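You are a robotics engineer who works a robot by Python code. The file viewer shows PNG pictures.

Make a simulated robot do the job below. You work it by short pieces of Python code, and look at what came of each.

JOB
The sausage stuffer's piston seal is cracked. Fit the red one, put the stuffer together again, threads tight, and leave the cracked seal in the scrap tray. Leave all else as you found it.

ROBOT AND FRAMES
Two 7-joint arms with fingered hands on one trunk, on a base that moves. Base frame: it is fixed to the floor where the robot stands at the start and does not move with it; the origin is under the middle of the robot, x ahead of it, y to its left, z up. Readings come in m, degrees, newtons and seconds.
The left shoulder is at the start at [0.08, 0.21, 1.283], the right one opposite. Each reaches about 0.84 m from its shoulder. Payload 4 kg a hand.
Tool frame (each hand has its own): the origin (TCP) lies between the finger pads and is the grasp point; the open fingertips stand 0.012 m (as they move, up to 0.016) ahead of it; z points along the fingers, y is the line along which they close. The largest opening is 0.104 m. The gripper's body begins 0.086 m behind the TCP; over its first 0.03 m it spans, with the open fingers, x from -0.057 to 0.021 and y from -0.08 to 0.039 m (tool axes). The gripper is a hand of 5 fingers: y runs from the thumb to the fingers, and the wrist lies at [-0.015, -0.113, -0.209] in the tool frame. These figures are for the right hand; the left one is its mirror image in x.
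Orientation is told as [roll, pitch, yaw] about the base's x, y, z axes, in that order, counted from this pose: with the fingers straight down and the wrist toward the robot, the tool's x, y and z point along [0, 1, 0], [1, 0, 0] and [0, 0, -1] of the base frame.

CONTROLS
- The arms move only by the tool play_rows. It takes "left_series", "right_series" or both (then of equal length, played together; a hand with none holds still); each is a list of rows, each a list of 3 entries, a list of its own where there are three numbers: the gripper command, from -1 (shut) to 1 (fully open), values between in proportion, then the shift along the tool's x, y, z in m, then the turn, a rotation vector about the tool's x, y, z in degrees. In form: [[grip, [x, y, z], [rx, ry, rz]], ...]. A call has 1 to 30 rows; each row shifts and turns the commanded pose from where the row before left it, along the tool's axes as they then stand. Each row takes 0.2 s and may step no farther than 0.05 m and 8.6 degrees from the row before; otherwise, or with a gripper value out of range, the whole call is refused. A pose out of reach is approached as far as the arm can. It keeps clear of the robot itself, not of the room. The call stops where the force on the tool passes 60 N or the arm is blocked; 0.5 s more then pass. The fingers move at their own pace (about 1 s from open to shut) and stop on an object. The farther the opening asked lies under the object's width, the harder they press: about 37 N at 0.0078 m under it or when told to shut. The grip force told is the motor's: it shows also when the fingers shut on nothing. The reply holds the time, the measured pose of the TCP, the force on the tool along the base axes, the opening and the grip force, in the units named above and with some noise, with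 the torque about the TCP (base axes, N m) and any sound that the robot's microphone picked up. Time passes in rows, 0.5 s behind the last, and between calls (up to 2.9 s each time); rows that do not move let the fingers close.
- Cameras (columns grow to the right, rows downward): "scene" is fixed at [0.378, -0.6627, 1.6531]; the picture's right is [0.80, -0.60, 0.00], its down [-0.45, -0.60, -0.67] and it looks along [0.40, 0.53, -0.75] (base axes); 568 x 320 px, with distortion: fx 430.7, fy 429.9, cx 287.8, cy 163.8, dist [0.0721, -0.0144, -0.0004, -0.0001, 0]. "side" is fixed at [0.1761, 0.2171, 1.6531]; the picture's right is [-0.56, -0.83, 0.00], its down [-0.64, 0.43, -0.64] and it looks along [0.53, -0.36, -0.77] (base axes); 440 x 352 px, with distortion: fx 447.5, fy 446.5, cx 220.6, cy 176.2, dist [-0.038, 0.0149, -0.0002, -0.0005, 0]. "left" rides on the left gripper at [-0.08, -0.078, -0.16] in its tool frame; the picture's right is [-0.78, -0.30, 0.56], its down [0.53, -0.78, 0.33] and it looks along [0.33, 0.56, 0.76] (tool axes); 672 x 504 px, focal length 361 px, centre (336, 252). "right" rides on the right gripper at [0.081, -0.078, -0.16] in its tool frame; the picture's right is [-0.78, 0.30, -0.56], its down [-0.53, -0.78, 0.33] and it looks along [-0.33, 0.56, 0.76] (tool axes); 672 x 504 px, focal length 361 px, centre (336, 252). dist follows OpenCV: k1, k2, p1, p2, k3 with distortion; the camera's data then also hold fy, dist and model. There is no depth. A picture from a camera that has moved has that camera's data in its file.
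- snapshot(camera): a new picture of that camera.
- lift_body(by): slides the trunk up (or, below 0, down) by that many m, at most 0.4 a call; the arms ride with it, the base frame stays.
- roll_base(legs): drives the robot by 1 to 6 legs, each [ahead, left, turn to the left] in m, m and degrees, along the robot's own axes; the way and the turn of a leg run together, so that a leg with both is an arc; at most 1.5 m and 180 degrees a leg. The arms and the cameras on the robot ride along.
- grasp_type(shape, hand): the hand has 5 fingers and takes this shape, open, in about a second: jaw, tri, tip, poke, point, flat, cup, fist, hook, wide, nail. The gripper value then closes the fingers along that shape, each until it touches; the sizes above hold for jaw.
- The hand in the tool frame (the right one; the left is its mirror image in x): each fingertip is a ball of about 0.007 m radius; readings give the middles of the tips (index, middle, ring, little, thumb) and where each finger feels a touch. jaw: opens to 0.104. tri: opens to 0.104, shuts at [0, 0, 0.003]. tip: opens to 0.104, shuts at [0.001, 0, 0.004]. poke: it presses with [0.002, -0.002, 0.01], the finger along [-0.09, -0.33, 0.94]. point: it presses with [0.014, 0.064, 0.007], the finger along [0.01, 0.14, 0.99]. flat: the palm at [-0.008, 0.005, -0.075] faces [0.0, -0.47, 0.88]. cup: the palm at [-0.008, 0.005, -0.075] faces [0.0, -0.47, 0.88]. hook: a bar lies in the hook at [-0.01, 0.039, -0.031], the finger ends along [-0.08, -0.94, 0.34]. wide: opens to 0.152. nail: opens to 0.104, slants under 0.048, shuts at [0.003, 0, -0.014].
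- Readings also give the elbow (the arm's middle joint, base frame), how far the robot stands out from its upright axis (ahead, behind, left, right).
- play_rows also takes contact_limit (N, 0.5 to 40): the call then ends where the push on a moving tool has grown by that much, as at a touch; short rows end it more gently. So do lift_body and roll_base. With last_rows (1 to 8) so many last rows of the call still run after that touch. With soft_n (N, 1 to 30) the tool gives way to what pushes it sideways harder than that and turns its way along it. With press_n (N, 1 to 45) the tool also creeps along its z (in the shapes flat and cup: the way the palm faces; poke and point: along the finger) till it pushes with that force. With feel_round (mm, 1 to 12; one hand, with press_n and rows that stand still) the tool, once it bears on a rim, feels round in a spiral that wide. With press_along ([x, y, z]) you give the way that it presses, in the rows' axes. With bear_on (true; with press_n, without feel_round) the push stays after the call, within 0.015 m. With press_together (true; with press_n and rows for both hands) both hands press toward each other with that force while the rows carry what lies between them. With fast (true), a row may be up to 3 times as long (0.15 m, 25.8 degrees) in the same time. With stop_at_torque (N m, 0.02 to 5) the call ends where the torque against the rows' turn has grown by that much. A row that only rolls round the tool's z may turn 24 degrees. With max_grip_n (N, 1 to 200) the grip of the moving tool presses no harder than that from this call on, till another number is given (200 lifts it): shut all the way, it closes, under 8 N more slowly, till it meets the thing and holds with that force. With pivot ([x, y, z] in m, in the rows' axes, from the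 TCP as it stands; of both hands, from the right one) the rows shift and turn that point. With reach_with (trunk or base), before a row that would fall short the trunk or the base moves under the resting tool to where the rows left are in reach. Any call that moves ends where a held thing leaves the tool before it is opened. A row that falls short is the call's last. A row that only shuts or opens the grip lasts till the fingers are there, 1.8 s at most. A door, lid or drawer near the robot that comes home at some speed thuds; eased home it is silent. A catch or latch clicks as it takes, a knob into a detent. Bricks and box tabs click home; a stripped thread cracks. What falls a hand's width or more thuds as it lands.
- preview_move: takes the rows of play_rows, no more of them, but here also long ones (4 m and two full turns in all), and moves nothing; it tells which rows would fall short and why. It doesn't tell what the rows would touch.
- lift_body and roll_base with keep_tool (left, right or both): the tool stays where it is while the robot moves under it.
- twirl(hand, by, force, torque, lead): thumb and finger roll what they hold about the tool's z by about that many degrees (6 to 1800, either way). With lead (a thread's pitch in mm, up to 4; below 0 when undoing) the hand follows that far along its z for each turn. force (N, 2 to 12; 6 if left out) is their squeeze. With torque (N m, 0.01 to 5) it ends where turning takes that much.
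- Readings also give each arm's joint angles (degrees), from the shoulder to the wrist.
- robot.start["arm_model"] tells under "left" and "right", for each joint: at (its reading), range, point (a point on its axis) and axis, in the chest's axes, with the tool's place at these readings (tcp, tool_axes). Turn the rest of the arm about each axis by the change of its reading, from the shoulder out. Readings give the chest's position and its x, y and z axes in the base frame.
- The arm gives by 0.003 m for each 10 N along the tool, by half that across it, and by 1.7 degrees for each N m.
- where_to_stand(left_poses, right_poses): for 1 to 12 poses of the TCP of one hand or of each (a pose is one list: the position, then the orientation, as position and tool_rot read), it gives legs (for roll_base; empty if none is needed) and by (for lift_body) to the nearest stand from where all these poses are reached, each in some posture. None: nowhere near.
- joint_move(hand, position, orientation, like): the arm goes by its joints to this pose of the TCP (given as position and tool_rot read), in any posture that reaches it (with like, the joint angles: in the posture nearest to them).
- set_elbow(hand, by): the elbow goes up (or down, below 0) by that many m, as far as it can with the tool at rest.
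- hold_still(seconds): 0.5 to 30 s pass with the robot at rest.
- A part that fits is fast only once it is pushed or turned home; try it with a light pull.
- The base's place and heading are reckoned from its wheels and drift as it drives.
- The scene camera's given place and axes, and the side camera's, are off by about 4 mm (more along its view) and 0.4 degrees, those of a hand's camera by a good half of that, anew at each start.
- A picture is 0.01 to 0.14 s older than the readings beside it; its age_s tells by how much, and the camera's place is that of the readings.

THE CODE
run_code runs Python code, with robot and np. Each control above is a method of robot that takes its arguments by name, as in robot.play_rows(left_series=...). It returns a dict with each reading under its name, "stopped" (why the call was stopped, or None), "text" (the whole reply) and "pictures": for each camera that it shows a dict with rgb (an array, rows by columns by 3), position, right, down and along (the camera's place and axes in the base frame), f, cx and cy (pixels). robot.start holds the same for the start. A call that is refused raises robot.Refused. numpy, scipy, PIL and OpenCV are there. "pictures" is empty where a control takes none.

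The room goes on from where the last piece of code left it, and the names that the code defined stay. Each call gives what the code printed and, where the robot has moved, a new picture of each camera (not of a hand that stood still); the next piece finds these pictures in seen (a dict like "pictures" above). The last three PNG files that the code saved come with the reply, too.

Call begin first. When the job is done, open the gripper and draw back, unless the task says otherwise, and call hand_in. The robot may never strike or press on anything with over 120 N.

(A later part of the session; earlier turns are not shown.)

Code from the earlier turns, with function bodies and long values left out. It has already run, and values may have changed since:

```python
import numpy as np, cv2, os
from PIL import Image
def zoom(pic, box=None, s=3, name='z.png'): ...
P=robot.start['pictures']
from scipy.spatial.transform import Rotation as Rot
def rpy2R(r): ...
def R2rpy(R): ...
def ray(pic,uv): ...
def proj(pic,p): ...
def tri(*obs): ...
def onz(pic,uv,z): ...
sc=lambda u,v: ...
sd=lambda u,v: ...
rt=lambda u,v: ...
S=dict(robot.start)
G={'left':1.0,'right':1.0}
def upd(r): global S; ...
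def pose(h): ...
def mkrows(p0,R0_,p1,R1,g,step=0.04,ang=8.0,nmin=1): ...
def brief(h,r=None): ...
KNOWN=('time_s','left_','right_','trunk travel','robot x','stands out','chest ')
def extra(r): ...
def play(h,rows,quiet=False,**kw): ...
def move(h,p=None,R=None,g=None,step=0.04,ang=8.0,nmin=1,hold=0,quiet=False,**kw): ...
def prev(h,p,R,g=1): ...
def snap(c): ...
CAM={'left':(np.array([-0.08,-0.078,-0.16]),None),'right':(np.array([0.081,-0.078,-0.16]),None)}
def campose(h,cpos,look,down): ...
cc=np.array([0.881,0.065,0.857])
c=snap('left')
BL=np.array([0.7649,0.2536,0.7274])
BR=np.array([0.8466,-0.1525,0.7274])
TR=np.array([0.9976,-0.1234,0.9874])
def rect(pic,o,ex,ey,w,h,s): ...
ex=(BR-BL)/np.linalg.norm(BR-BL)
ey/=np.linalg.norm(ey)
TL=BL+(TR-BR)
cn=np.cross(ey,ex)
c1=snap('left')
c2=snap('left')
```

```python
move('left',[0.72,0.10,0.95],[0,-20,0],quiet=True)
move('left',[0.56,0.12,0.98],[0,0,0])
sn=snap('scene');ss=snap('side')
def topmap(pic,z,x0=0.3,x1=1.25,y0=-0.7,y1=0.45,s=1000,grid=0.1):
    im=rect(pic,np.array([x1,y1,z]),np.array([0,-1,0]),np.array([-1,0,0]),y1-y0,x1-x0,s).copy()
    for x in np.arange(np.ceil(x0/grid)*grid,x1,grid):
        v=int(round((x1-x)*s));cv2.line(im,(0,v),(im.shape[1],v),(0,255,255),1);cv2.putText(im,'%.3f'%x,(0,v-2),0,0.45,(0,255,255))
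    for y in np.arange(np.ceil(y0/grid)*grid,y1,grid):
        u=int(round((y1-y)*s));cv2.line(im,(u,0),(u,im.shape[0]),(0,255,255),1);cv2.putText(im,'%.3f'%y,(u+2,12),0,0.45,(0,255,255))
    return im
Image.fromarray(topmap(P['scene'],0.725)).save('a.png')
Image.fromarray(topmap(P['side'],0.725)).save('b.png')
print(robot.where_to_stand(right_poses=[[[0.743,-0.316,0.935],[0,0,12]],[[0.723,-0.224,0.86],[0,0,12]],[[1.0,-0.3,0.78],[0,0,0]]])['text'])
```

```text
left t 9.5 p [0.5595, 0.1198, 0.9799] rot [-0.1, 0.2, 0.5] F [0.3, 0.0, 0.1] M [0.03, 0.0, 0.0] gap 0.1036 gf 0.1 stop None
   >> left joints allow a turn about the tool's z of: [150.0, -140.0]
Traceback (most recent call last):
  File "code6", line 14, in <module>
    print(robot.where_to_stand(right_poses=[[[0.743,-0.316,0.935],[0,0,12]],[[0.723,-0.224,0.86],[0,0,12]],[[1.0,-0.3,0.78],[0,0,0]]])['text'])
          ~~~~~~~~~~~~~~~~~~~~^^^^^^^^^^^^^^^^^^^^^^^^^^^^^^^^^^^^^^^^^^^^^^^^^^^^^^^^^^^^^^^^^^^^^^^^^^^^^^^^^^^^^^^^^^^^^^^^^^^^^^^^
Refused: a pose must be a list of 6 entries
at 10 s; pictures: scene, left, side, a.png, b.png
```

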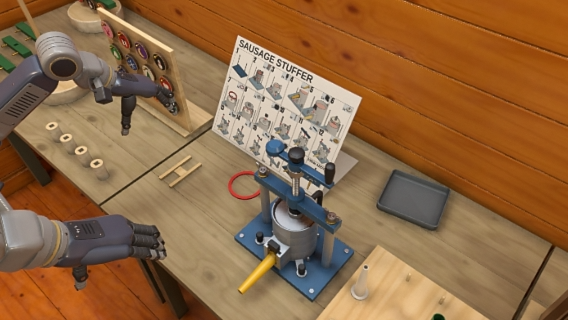

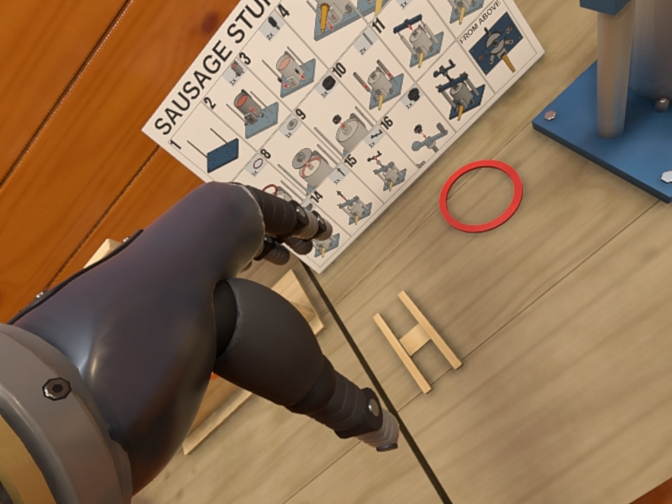

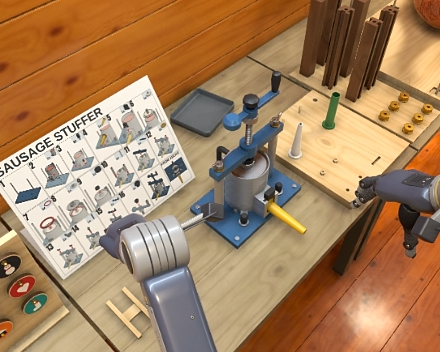

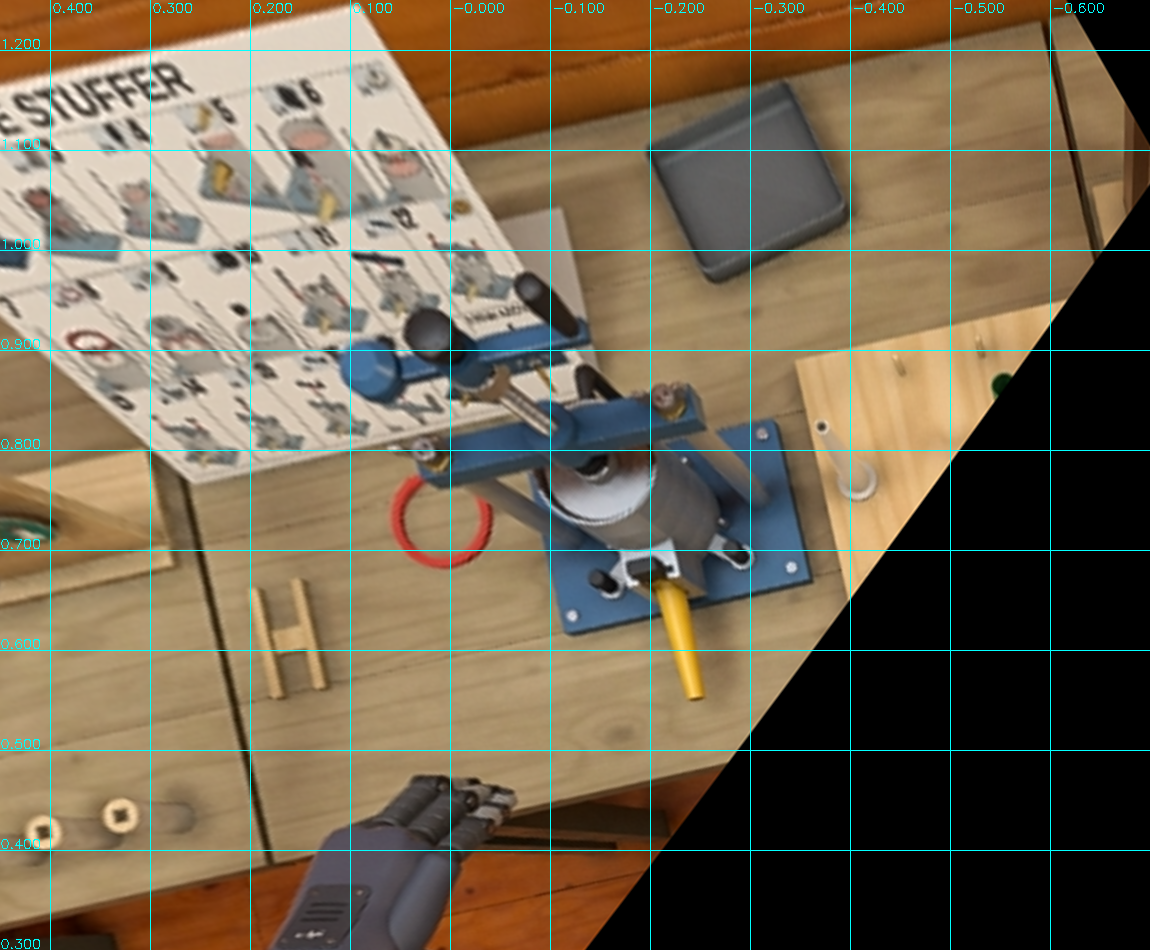

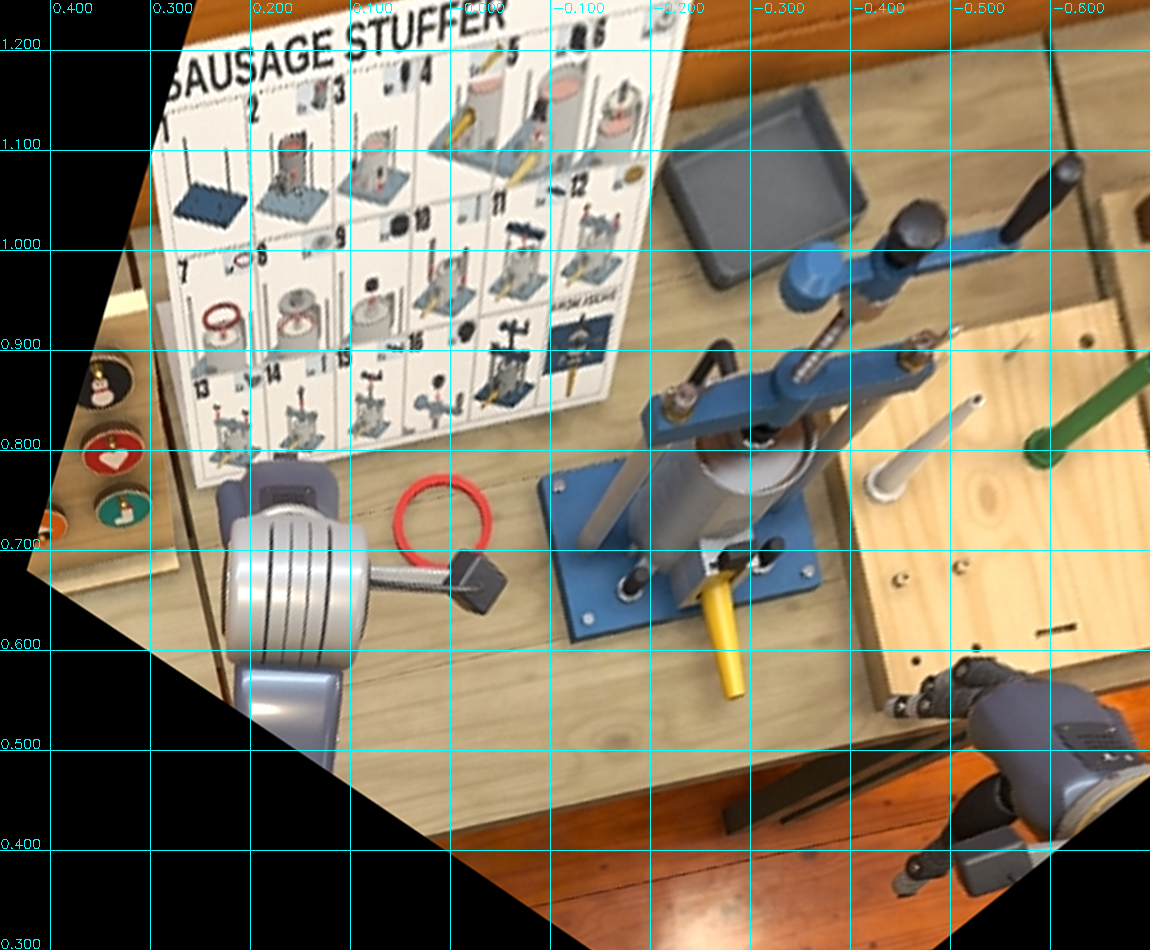

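```python
move('left',[0.37,0.22,1.04],[0,0,0])
r=upd(robot.roll_base(legs=[[0,0,12],[0.0,-0.335,0],[0.09,0,0]]))
print(r['text'])
```

```text
left t 11.3 p [0.37, 0.2203, 1.0396] rot [-0.1, 0.2, 0.1] F [0.4, 0.1, 0.2] M [-0.04, 0.01, -0.01] gap 0.1036 gf 0.1 stop None
   >> left joints allow a turn about the tool's z of: [240.0, -30.0]
time_s: 15.6
left_position: [0.4735, -0.0116, 1.0403]
left_tool_rot: [0.0, 0.3, 12.1]
left_wrist_force: [-0.1, -0.1, 0.2]
left_moment: [-0.01, 0.0, 0.01]
left_finger_gap: 0.1036
left_gripper_force: 0.1
left_shape: jaw
left_fingertips: [[-0.0056, 0.0576, 0.0026], [0.0112, 0.0588, 0.0041], [0.0279, 0.0598, 0.0001], [0.0426, 0.0574, -0.0188], [-0.0002, -0.0592, 0.0017]]
left_joint angles: [-0.7, 11.0, 9.5, 137.4, 4.0, -111.8, -6.5]
left_elbow: [0.2318, -0.0769, 0.9869]
right_position: [0.5586, -0.4483, 1.0395]
right_tool_rot: [0.1, 0.1, 12.1]
right_wrist_force: [-0.3, 0.2, 0.0]
right_moment: [0.0, 0.01, -0.02]
right_finger_gap: 0.1035
right_gripper_force: 0.0
right_shape: jaw
right_fingertips: [[0.0058, 0.0579, 0.0028], [-0.012, 0.0587, 0.0036], [-0.0285, 0.0583, 0.0004], [-0.0423, 0.0573, -0.0189], [0.0, -0.059, 0.0025]]
right_joint angles: [-9.5, 9.5, 20.7, 138.7, 4.2, -111.3, -9.2]
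right_elbow: [0.3045, -0.4745, 0.9838]
trunk travel left (down, up): [-0.659, 0.181]
robot x, y, heading: [0.155, -0.3013, 11.9]
stands out: [0.447, 0.27, 0.283, 0.287]
chest position: [0.1589, -0.303, 1.2835]
chest axes: [[0.9783, 0.207, -0.0018], [-0.207, 0.9783, 0.0], [0.0018, 0.0004, 1.0]]
at 16 s; pictures: scene, right, left, side
```

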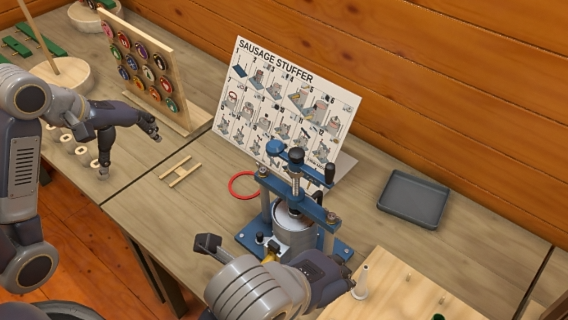

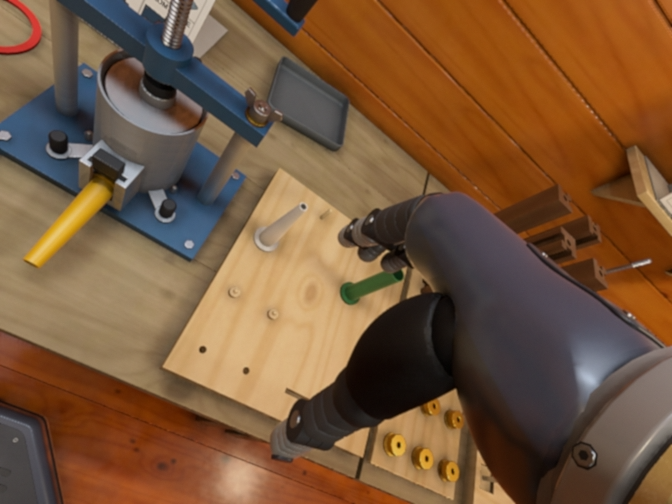

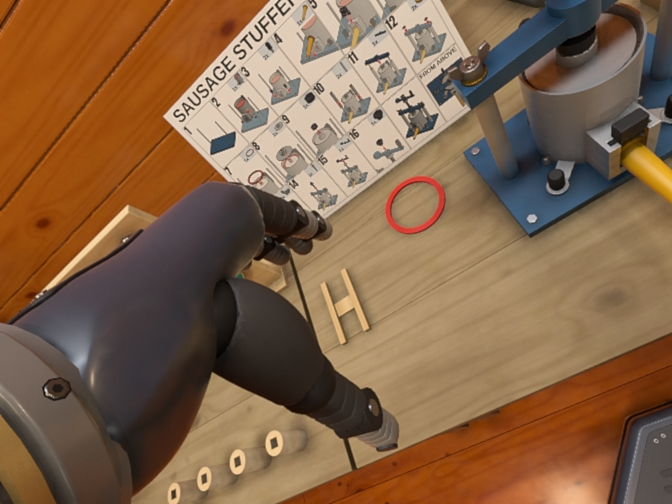

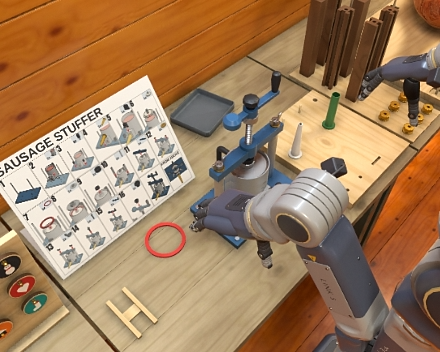

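```python
TH=12.0
C0=np.array([0.723,-0.224,0.0])
Rw=Rot.from_euler('z',TH,degrees=True).as_matrix()
def W(u,v,z): return C0+Rw@np.array([u,v,z],float)
def toW(p): return np.round(Rw.T@(np.array(p)-C0),4)
def WR(r=0,p=0,y=0): return Rw@rpy2R([r,p,y])
r=robot.snapshot(camera='right');print(r.keys())
a=[robot.snapshot(camera='right')['pictures']['right'] for i in range(6)]
print(np.std([x['position'] for x in a],0),np.std([x['along'] for x in a],0))
print(toW(pose('right')[0]),toW(pose('left')[0]))
VIEWS={'left':[],'right':[]}
def view(h,n=4):
    a=[snap(h) for i in range(n)]
    c=dict(a[-1])
    c['position']=np.mean([x['position'] for x in a],0)
    M=np.mean([np.stack([x['right'],x['down'],x['along']],1) for x in a],0);U,_,Vt=np.linalg.svd(M);M=U@Vt
    c['right'],c['down'],c['along']=M.T
    c['rgb']=np.mean([x['rgb'] for x in a],0).round().astype(np.uint8)
    c['hand']=h
    VIEWS[h].append(c);return c
view('right');view('left')
move('right',W(-0.12,-0.20,0.95),WR(0,0,0),hold=2)
c=view('right');zoom(c,None,2,'a.png')
```

```text
dict_keys(['stopped', 'text', 'taken', 'pictures'])
[5.55111512e-17 0.00000000e+00 0.00000000e+00] [1.11022302e-16 0.00000000e+00 0.00000000e+00]
[-0.2074 -0.1852  1.0395] [-0.1999  0.2596  1.0403]
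right t 17.1 p [0.6465, -0.4447, 0.948] rot [0.1, 0.1, 12.1] F [-0.6, 0.7, 0.4] M [0.02, 0.0, 0.03] gap 0.1035 gf 0.0 stop None
   >> right joints allow a turn about the tool's z of: [210.0, -210.0]
at 17 s; pictures: scene, right, side, a.png
```

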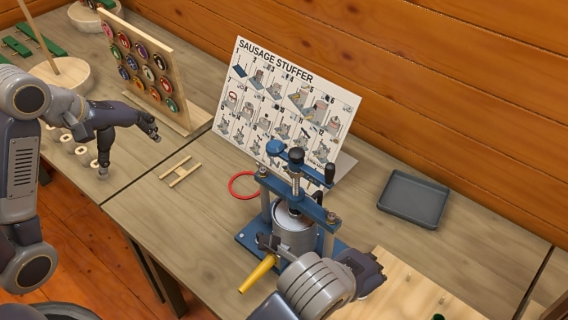

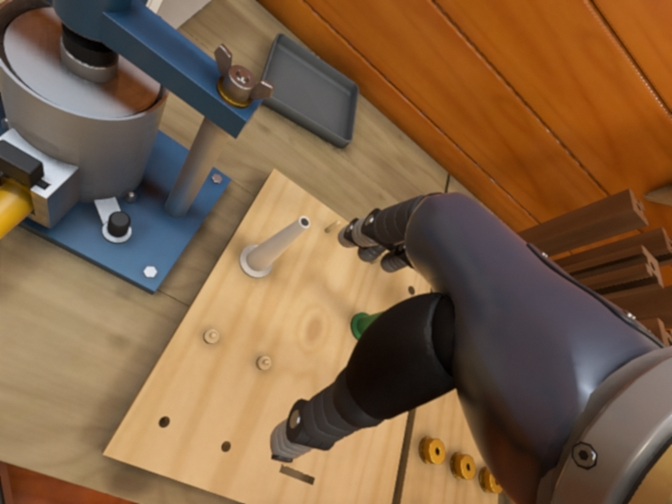

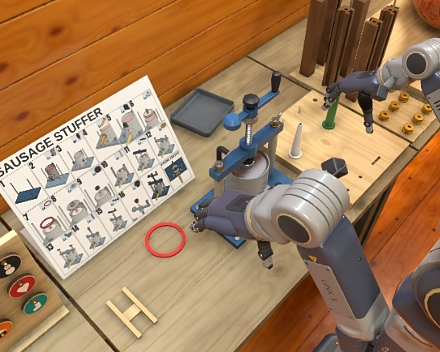

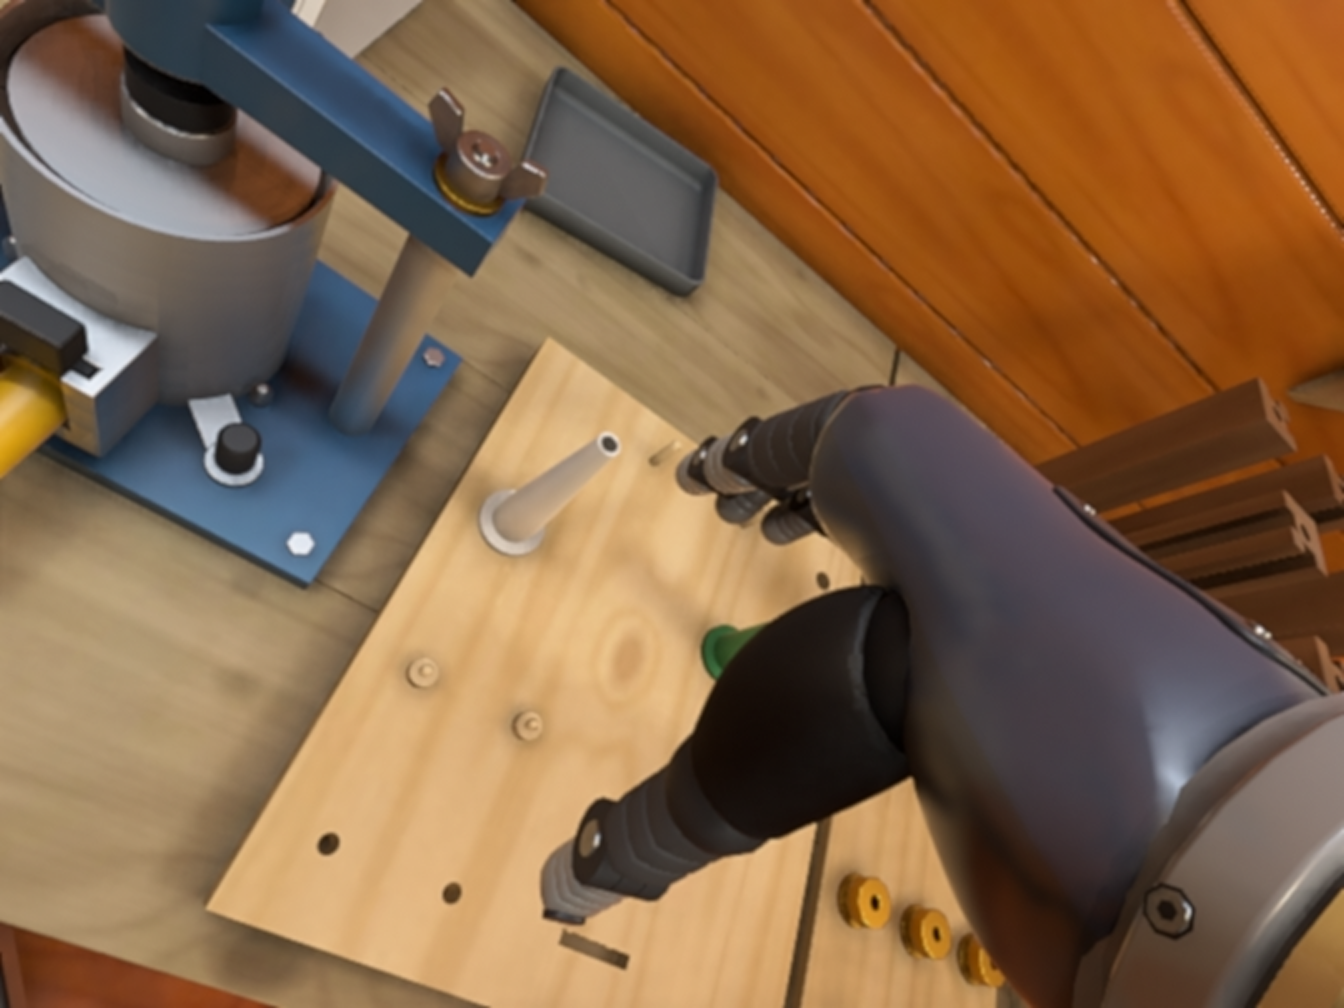

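```python
L=[]
for i in range(8):
    r=upd(robot.hold_still(seconds=0.5));c=snap('right');p,R=pose('right')
    L.append(np.r_[toW(p),S['right_tool_rot'],R.T@(c['position']-p),S['right_wrist_force'],S['right_moment']])
L=np.array(L);np.set_printoptions(precision=4,suppress=True,linewidth=160)
print(L);print(L.mean(0));print(L.std(0));print(r['text'])
```

```text
[[-0.1204 -0.2     0.9479  0.1     0.1    12.1     0.0818 -0.0767 -0.1602  0.6    -0.6    -0.4     0.03    0.04   -0.01  ]
 [-0.1204 -0.2     0.9478  0.1     0.1    12.      0.0817 -0.0768 -0.1603  0.3    -0.4     0.9     0.02   -0.06   -0.01  ]
 [-0.1203 -0.2001  0.9479  0.1     0.1    12.1     0.0818 -0.0768 -0.1602  0.6    -0.2    -0.1     0.      0.01   -0.01  ]
 [-0.1203 -0.2001  0.9479  0.1     0.1    12.1     0.0818 -0.0768 -0.1602  0.4    -0.2    -0.1    -0.04    0.      0.    ]
 [-0.1203 -0.2001  0.9479  0.1     0.1    12.1     0.0818 -0.0768 -0.1602 -0.5    -0.1     0.1    -0.01    0.     -0.01  ]
 [-0.1203 -0.2001  0.9479  0.1     0.1    12.1     0.0818 -0.0768 -0.1602  0.     -0.4    -0.3     0.01   -0.01    0.01  ]
 [-0.1203 -0.2001  0.9479  0.1     0.1    12.1     0.0818 -0.0768 -0.1602 -0.7    -0.3    -0.4     0.02   -0.01    0.    ]
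 [-0.1203 -0.2001  0.9479  0.1     0.1    12.      0.0817 -0.0769 -0.1602 -0.4     0.7    -0.1     0.      0.03    0.01  ]]
[-0.1203 -0.2001  0.9479  0.1     0.1    12.075   0.0818 -0.0768 -0.1602  0.0375 -0.1875 -0.05    0.0038  0.     -0.0025]
[0.     0.     0.     0.     0.     0.0433 0.0001 0.0001 0.     0.482  0.3655 0.3937 0.0206 0.0283 0.0083]
time_s: 21.1
left_position: [0.4742, -0.0101, 1.0406]
left_tool_rot: [0.0, 0.3, 12.1]
left_wrist_force: [0.3, -0.5, 0.8]
left_mean force: [0.11, -0.09, 0.06]
left_moment: [-0.02, 0.0, 0.0]
left_finger_gap: 0.1036
left_gripper_force: 0.0
left_shape: jaw
left_fingertips: [[-0.0056, 0.0576, 0.0026], [0.0112, 0.0588, 0.0041], [0.0279, 0.0598, 0.0001], [0.0426, 0.0574, -0.0188], [-0.0002, -0.0592, 0.0017]]
left_joint angles: [-0.7, 10.9, 9.5, 137.4, 4.0, -111.7, -6.5]
left_elbow: [0.2318, -0.0769, 0.9869]
right_position: [0.6469, -0.4447, 0.9479]
right_tool_rot: [0.1, 0.1, 12.0]
right_wrist_force: [-0.4, 0.7, -0.1]
right_mean force: [0.0, 0.05, 0.15]
right_moment: [0.0, 0.03, 0.01]
right_finger_gap: 0.1035
right_gripper_force: 0.1
right_shape: jaw
right_fingertips: [[0.0058, 0.0579, 0.0028], [-0.012, 0.0587, 0.0036], [-0.0285, 0.0583, 0.0004], [-0.0423, 0.0573, -0.0189], [0.0, -0.059, 0.0025]]
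right_joint angles: [-9.1, 7.1, 20.6, 115.1, 4.8, -85.4, -10.9]
right_elbow: [0.2927, -0.477, 0.9852]
trunk travel left (down, up): [-0.659, 0.181]
robot x, y, heading: [0.1548, -0.3014, 11.9]
stands out: [0.527, 0.27, 0.283, 0.303]
chest position: [0.1584, -0.3031, 1.2833]
chest axes: [[0.9783, 0.2071, -0.0017], [-0.2071, 0.9783, 0.0], [0.0016, 0.0003, 1.0]]
at 21 s; pictures: scene, side
```

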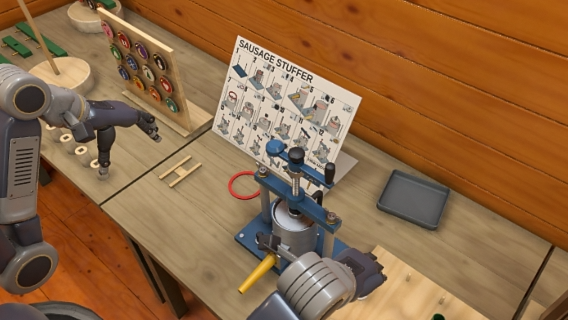

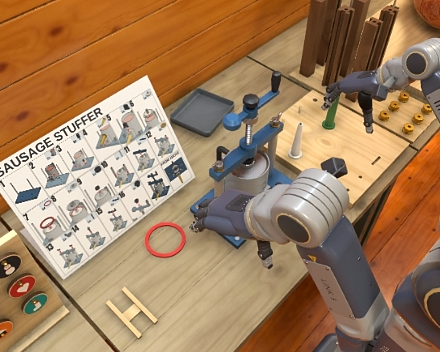

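```python
def view(h,n=3):
    a=[snap(h) for i in range(n)]
    c=dict(a[-1])
    c['rgb']=np.mean([x['rgb'] for x in a],0).round().astype(np.uint8)
    c['hand']=h;c['tp'],c['tR']=pose(h);c['j']=S[h+'_joint angles']
    VIEWS[h].append(c);return c
VIEWS={'left':[],'right':[]}
def go(h,u,v,z,r=0,p=0,y=0,**kw):
    kw.setdefault('hold',2)
    res=move(h,W(u,v,z),WR(r,p,y),quiet=True,**kw)
    rep(h,res);return res
def rep(h,res=None):
    p,R=pose(h)
    print(h,'t',S['time_s'],'W',toW(p),'rpy',np.round(R2rpy(Rw.T@R),1),'F',np.round(Rw.T@np.array(S[h+'_wrist_force']),1),'M',np.round(Rw.T@np.array(S[h+'_moment']),2),'gap',S[h+'_finger_gap'],'gf',S[h+'_gripper_force'],'stop',S['stopped'])
    if res is not None: extra(res)
def mosaic(ims,name,cols=2,s=1.0):
    ims=[(i['rgb'] if isinstance(i,dict) else i) for i in ims]
    ims=[cv2.resize(np.ascontiguousarray(i),None,fx=s,fy=s,interpolation=cv2.INTER_CUBIC) for i in ims]
    h=max(i.shape[0] for i in ims);w=max(i.shape[1] for i in ims);rows=-(-len(ims)//cols)
    M=np.zeros((rows*h,cols*w,3),np.uint8)
    for k,i in enumerate(ims): M[k//cols*h:k//cols*h+i.shape[0],k%cols*w:k%cols*w+i.shape[1]]=i
    Image.fromarray(M).save(name)
view('right')
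for q in [(-0.14,-0.17,0.95,0,0,35),(-0.16,-0.14,0.93,0,-25,20),(-0.17,-0.10,0.88,0,-35,0),(-0.20,-0.06,0.90,0,-10,-10),(-0.18,-0.04,0.93,15,0,-30),(-0.16,-0.12,0.98,-15,0,10)]:
    go('right',*q);c=view('right');print(c['tR'].T@(c['position']-c['tp']))
mosaic(VIEWS['right'][1:],'a.png',3)
```

```text
right t 23.3 W [-0.141  -0.1694  0.9511] rpy [-0.4  0.1 34.6] F [ 0.   0.5 -0.9] M [ 0.    0.02 -0.01] gap 0.1035 gf 0.0 stop None
   >> right joints allow a turn about the tool's z of: [250.0, -190.0]
[ 0.0801 -0.0761 -0.1602]
right t 25.0 W [-0.1587 -0.1409  0.9312] rpy [  0.2 -25.   20.3] F [ 0.3 -0.4  0.1] M [0.01 0.02 0.02] gap 0.1035 gf 0.0 stop None
   >> right joints allow a turn about the tool's z of: [40.0, -80.0]
[ 0.0805 -0.0777 -0.1591]
right t 26.2 W [-0.1714 -0.1     0.8783] rpy [  0.1 -34.8  -0.3] F [-0.5 -0.4 -0.3] M [-0.01 -0.01  0.03] gap 0.1035 gf 0.0 stop None
   >> right joints allow a turn about the tool's z of: [0.0, -130.0]
[ 0.0805 -0.0764 -0.1604]
right t 28.6 W [-0.1995 -0.0586  0.9009] rpy [ -0.  -10.2 -10.1] F [ 0.2  0.4 -0.2] M [-0.   -0.01 -0.01] gap 0.1036 gf 0.1 stop None
   >> right joints allow a turn about the tool's z of: [0.0, -130.0]
[ 0.0808 -0.0781 -0.1594]
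right t 30.1 W [-0.1793 -0.0406  0.929 ] rpy [ 14.8   0.  -29.7] F [-0.  -0.5 -0.6] M [-0.01 -0.03  0.02] gap 0.1036 gf 0.0 stop None
   >> right joints allow a turn about the tool's z of: [100.0, -290.0]
[ 0.0814 -0.0783 -0.1606]
right t 32.0 W [-0.1612 -0.1198  0.981 ] rpy [-14.8  -0.4  10.1] F [-0.6  0.3 -0.2] M [-0.01 -0.03 -0.03] gap 0.1036 gf 0.1 stop None
   >> right joints allow a turn about the tool's z of: [50.0, -240.0]
[ 0.0802 -0.0776 -0.1611]
at 32 s; pictures: scene, right, side
```

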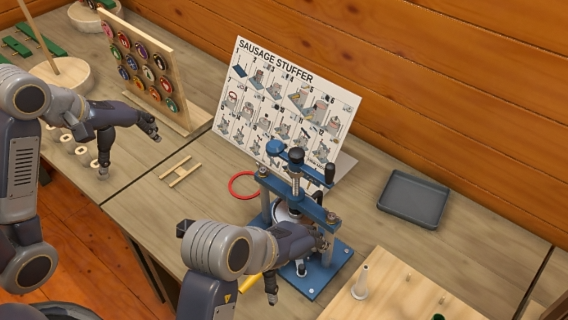

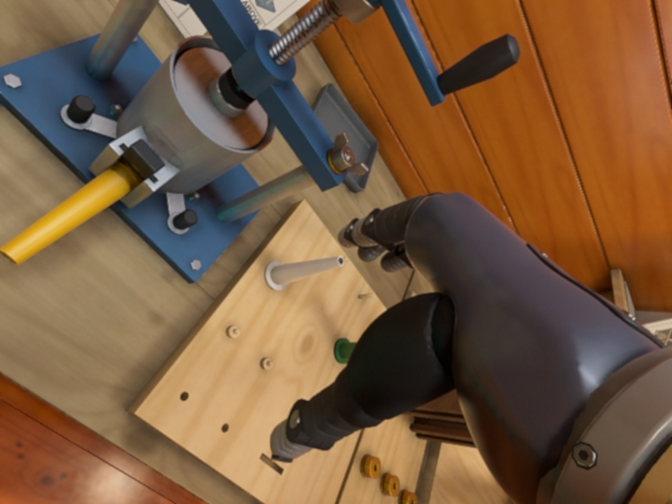

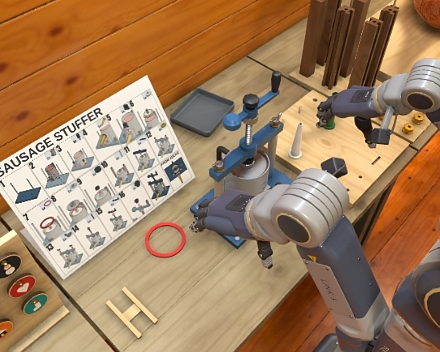

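```python
def T(p,R):
    M=np.eye(4);M[:3,:3]=R;M[:3,3]=p;return M
def camT(c): return T(c['position'],np.stack([c['right'],c['down'],c['along']],1))
def d6(M): return np.r_[M[:3,3]*1000,Rot.from_matrix(M[:3,:3]).as_rotvec(degrees=True)]
qs=[(-0.14,-0.17,0.95,0,0,35),(-0.16,-0.14,0.93,0,-25,20),(-0.17,-0.10,0.88,0,-35,0),(-0.20,-0.06,0.90,0,-10,-10),(-0.18,-0.04,0.93,15,0,-30),(-0.16,-0.12,0.98,-15,0,10)]
V=VIEWS['right']
X=[np.linalg.inv(T(c['tp'],c['tR']))@camT(c) for c in V]
Xm=T(np.mean([x[:3,3] for x in X],0),Rot.from_matrix([x[:3,:3] for x in X]).mean().as_matrix())
print(Xm)
cmd=camT(V[0])@np.linalg.inv(Xm)
for k,c in enumerate(V):
    if k: cmd=cmd@np.linalg.inv(T(V[k-1]['tp'],V[k-1]['tR']))@T(W(*qs[k-1][:3]),WR(*qs[k-1][3:]))
    print(k,'read-cmd',d6(np.linalg.inv(cmd)@T(c['tp'],c['tR'])).round(2),'cam-cmd',d6(np.linalg.inv(cmd)@camT(c)@np.linalg.inv(Xm)).round(2))
mosaic(V[1:],'b.png',3)
```

```text
[[-0.7763 -0.5349 -0.3334  0.0807]
 [ 0.2965 -0.7767  0.5557 -0.0773]
 [-0.5562  0.3326  0.7616 -0.1602]
 [ 0.      0.      0.      1.    ]]
0 read-cmd [-0.76  0.04 -0.02 -0.05 -0.02 -0.19] cam-cmd [-0. -0.  0. -0.  0. -0.]
1 read-cmd [ 0.43 -0.99 -1.09  0.07 -0.45  0.21] cam-cmd [-0.08  0.37 -1.19  0.02 -0.4   0.19]
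2 read-cmd [-1.25  0.87 -1.83 -0.04 -0.17 -0.27] cam-cmd [-1.41  0.43 -0.73 -0.05 -0.13 -0.27]
3 read-cmd [-1.47 -0.74 -0.67  0.07 -0.17 -0.03] cam-cmd [-1.6   0.37 -0.94  0.04 -0.18 -0.12]
4 read-cmd [-0.05 -0.29 -1.02 -0.16 -0.19  0.14] cam-cmd [ 0.26 -1.2  -0.12 -0.05 -0.17  0.01]
5 read-cmd [-0.35  0.5  -0.03 -0.17 -0.3  -0.18] cam-cmd [ 0.32 -0.3  -0.59 -0.21 -0.32 -0.21]
6 read-cmd [-0.21 -0.8  -1.44 -0.42 -0.16 -0.13] cam-cmd [-1.16 -1.11 -2.54 -0.44 -0.27 -0.06]
at 32 s; pictures: none, as the robot has not moved
```

View /workdir/runs/start0/b.png

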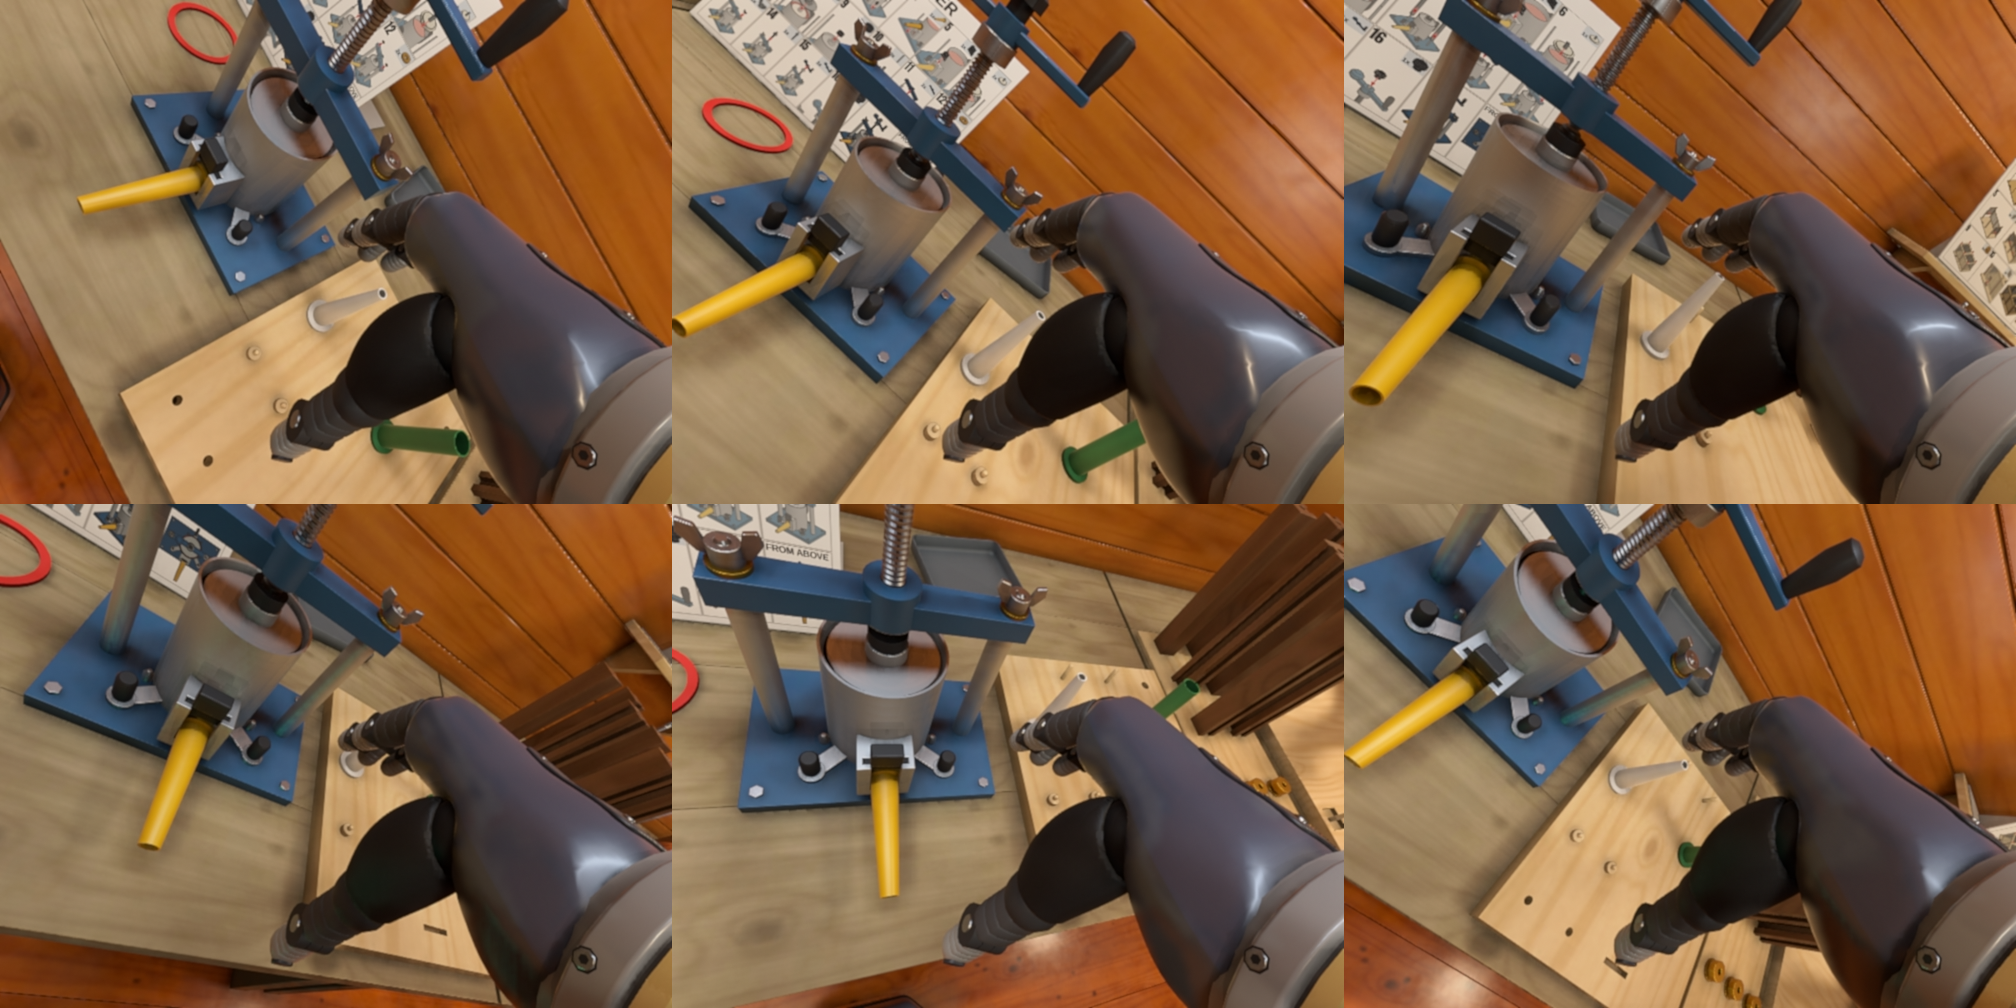

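```python
go('right',-0.20,-0.27,1.02,0,0,0);view('right')
view('left')
for q in [(-0.12,0.20,0.95,0,0,0),(-0.14,0.17,0.95,0,0,-35),(-0.16,0.14,0.93,0,-25,-20),(-0.17,0.10,0.88,0,-35,0),(-0.20,0.06,0.90,0,-10,10),(-0.18,0.04,0.93,-15,0,30),(-0.16,0.12,0.98,15,0,-10)]:
    go('left',*q);c=view('left')
mosaic(VIEWS['left'][2:],'a.png',3)
zoom(VIEWS['right'][3],(90,0,450,240),4,'b.png')
```

```text
right t 33.5 W [-0.2012 -0.2721  1.0215] rpy [ 0.   0.2 -0.4] F [ 0.4  0.4 -0.2] M [-0.   -0.02  0.  ] gap 0.1036 gf 0.0 stop None
   >> right joints allow a turn about the tool's z of: [50.0, -210.0]
left t 34.8 W [-0.1207  0.1978  0.9496] rpy [ 0.2  0.  -0.2] F [0.6 0.6 0.8] M [ 0.01 -0.    0.01] gap 0.1037 gf 0.0 stop None
   >> left joints allow a turn about the tool's z of: [220.0, -200.0]
left t 36.3 W [-0.1393  0.1718  0.9504] rpy [ -0.3   0.  -34.9] F [1.1 0.1 0.3] M [-0.01 -0.02  0.03] gap 0.1037 gf 0.0 stop None
   >> left joints allow a turn about the tool's z of: [200.0, -230.0]
left t 38.0 W [-0.1598  0.1397  0.93  ] rpy [  0.1 -25.2 -20.2] F [ 0.8 -0.6 -0.3] M [ 0.01 -0.   -0.02] gap 0.1037 gf 0.0 stop None
   >> left joints allow a turn about the tool's z of: [110.0, -30.0]
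left t 40.5 W [-0.1705  0.1005  0.8815] rpy [  0.  -35.    0.2] F [ 0.1 -0.2  0. ] M [-0.02  0.   -0.02] gap 0.1037 gf 0.1 stop None
   >> left joints allow a turn about the tool's z of: [80.0, -140.0]
left t 42.5 W [-0.1992  0.0599  0.8995] rpy [  0.1 -10.1   9.8] F [-0.1 -0.1  0.1] M [ 0.01 -0.03  0.01] gap 0.1037 gf 0.1 stop None
   >> left joints allow a turn about the tool's z of: [280.0, -40.0]
left t 43.8 W [-0.1785  0.0397  0.9293] rpy [-14.8   0.2  30.1] F [0.1 0.4 0.8] M [-0.04 -0.02 -0.02] gap 0.1037 gf 0.1 stop None
   >> left joints allow a turn about the tool's z of: [290.0, -30.0]
left t 45.7 W [-0.1604  0.1215  0.9788] rpy [15.  -0.2 -9.8] F [ 0.1 -0.2 -0.3] M [ 0.   -0.03  0.02] gap 0.1037 gf 0.0 stop None
   >> left joints allow a turn about the tool's z of: [240.0, -40.0]
at 46 s; pictures: scene, right, left, side, b.png
```

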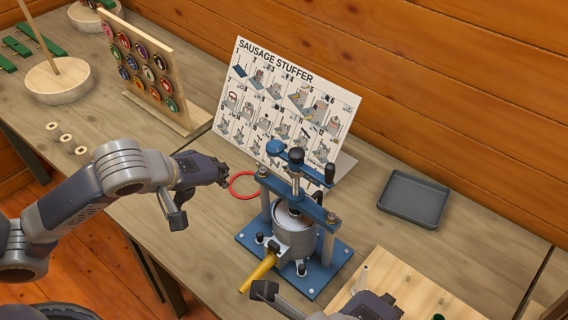

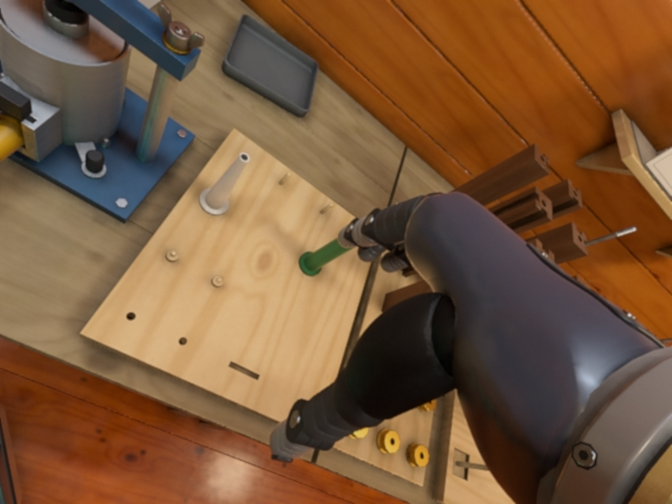

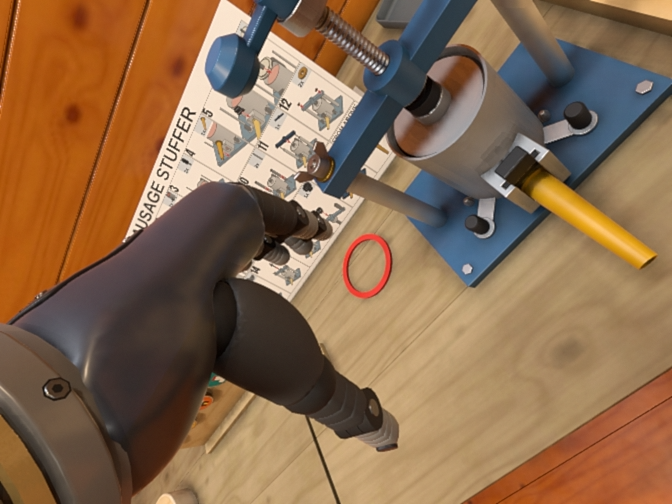

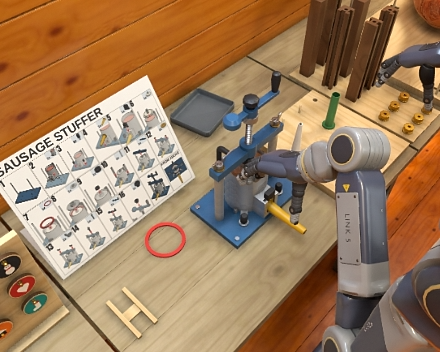

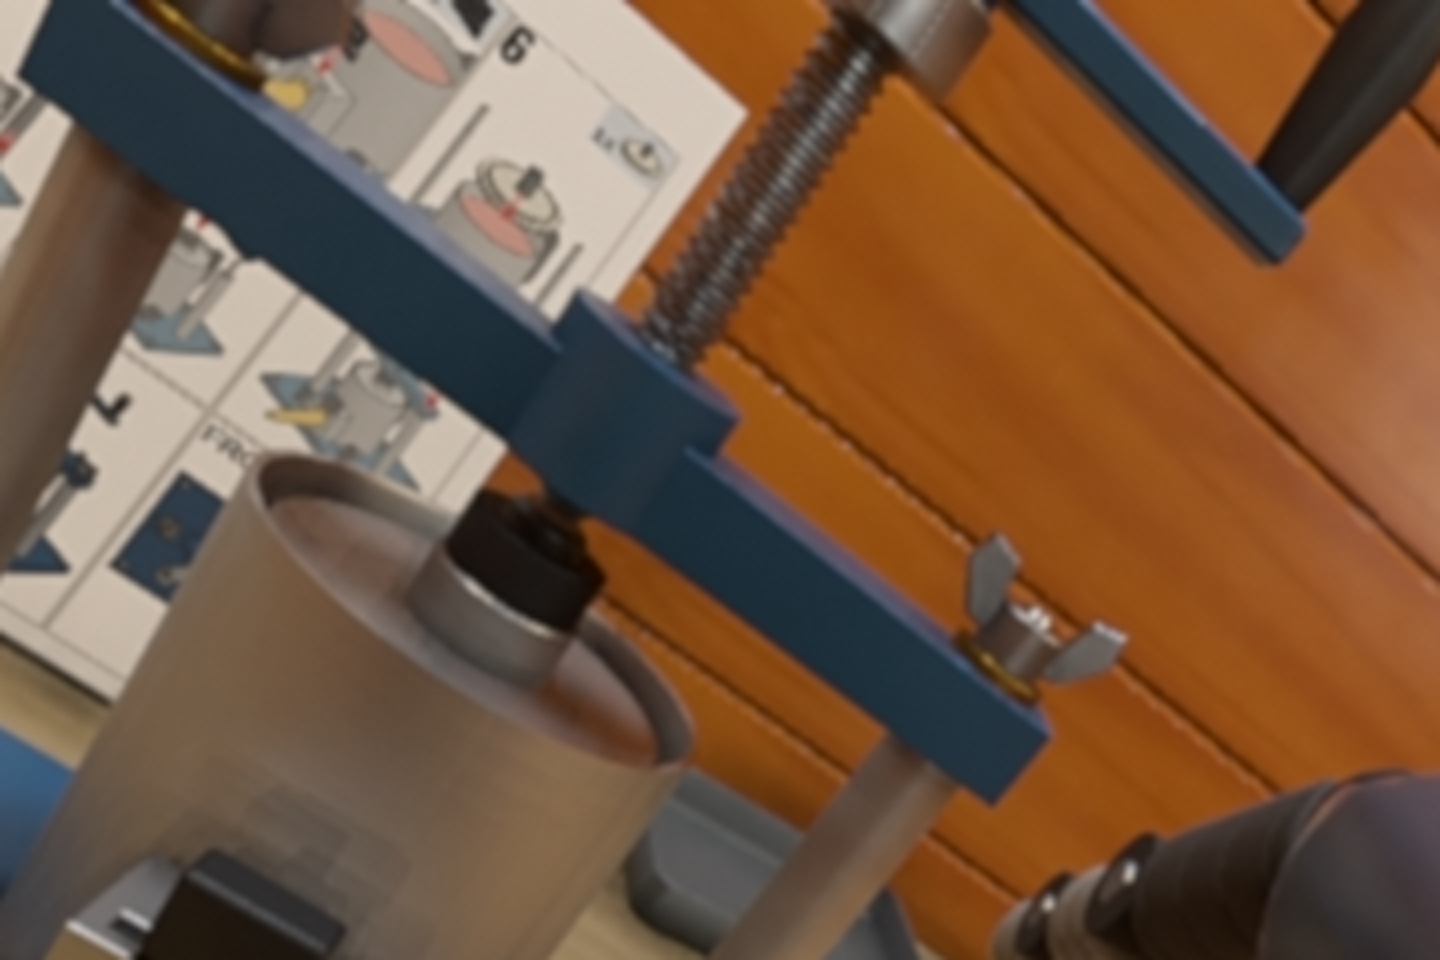

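```python
from scipy.optimize import least_squares
import scipy.sparse as sp
ALL=VIEWS['right']+VIEWS['left']
maskR=np.full((504,672),255,np.uint8)
cv2.fillPoly(maskR,[np.array([[330,225],[380,195],[460,185],[672,330],[672,504],[520,504],[440,400],[290,470],[260,455],[290,390],[350,340],[390,290],[340,265]])],0)
maskL=maskR[:,::-1].copy()
sift=cv2.SIFT_create(contrastThreshold=0.012)
FE=[]
for c in ALL:
    g=cv2.cvtColor(c['rgb'],cv2.COLOR_RGB2GRAY)
    k,d=sift.detectAndCompute(g,maskR if c['hand']=='right' else maskL)
    FE.append((np.array([x.pt for x in k])-0.25,d))
print([len(f[0]) for f in FE])
bf=cv2.BFMatcher()
pairs=[]
for i in range(len(ALL)):
    for j in range(i+1,len(ALL)):
        for m,n in bf.knnMatch(FE[i][1],FE[j][1],k=2):
            if m.distance<0.75*n.distance:
                p,e=tri((ALL[i],FE[i][0][m.queryIdx]),(ALL[j],FE[j][0][m.trainIdx]))
                if max(e)<6 and 0.6<p[2]<1.3 and (p-ALL[i]['position'])@ALL[i]['along']>0.08: pairs.append(((i,m.queryIdx),(j,m.trainIdx)))
par={}
def fnd(a):
    while par.setdefault(a,a)!=a: a=par[a]
    return a
for a,b in pairs: par[fnd(a)]=fnd(b)
tr={}
for a in list(par): tr.setdefault(fnd(a),[]).append(a)
tracks=[]
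for t in tr.values():
    if len(t)>=3 and len({i for i,_ in t})==len(t):
        p,e=tri(*[(ALL[i],FE[i][0][k]) for i,k in t])
        if max(e)<8: tracks.append((t,p))
print(len(pairs),len(tracks),np.bincount([i for t,_ in tracks for i,_ in t]))
print(ALL[0]['f'],ALL[0]['cx'],ALL[0]['cy'])
```

```text
[760, 948, 1272, 1508, 1000, 1164, 957, 1097, 1745, 1580, 1198, 996, 1324, 1557, 1603, 1318]
6014 704 [ 84 104 158 117  93  98 119  73 352 349 197 100 129 296 192 277]
360.6 336.0 252.0
at 46 s; pictures: none, as the robot has not moved
```

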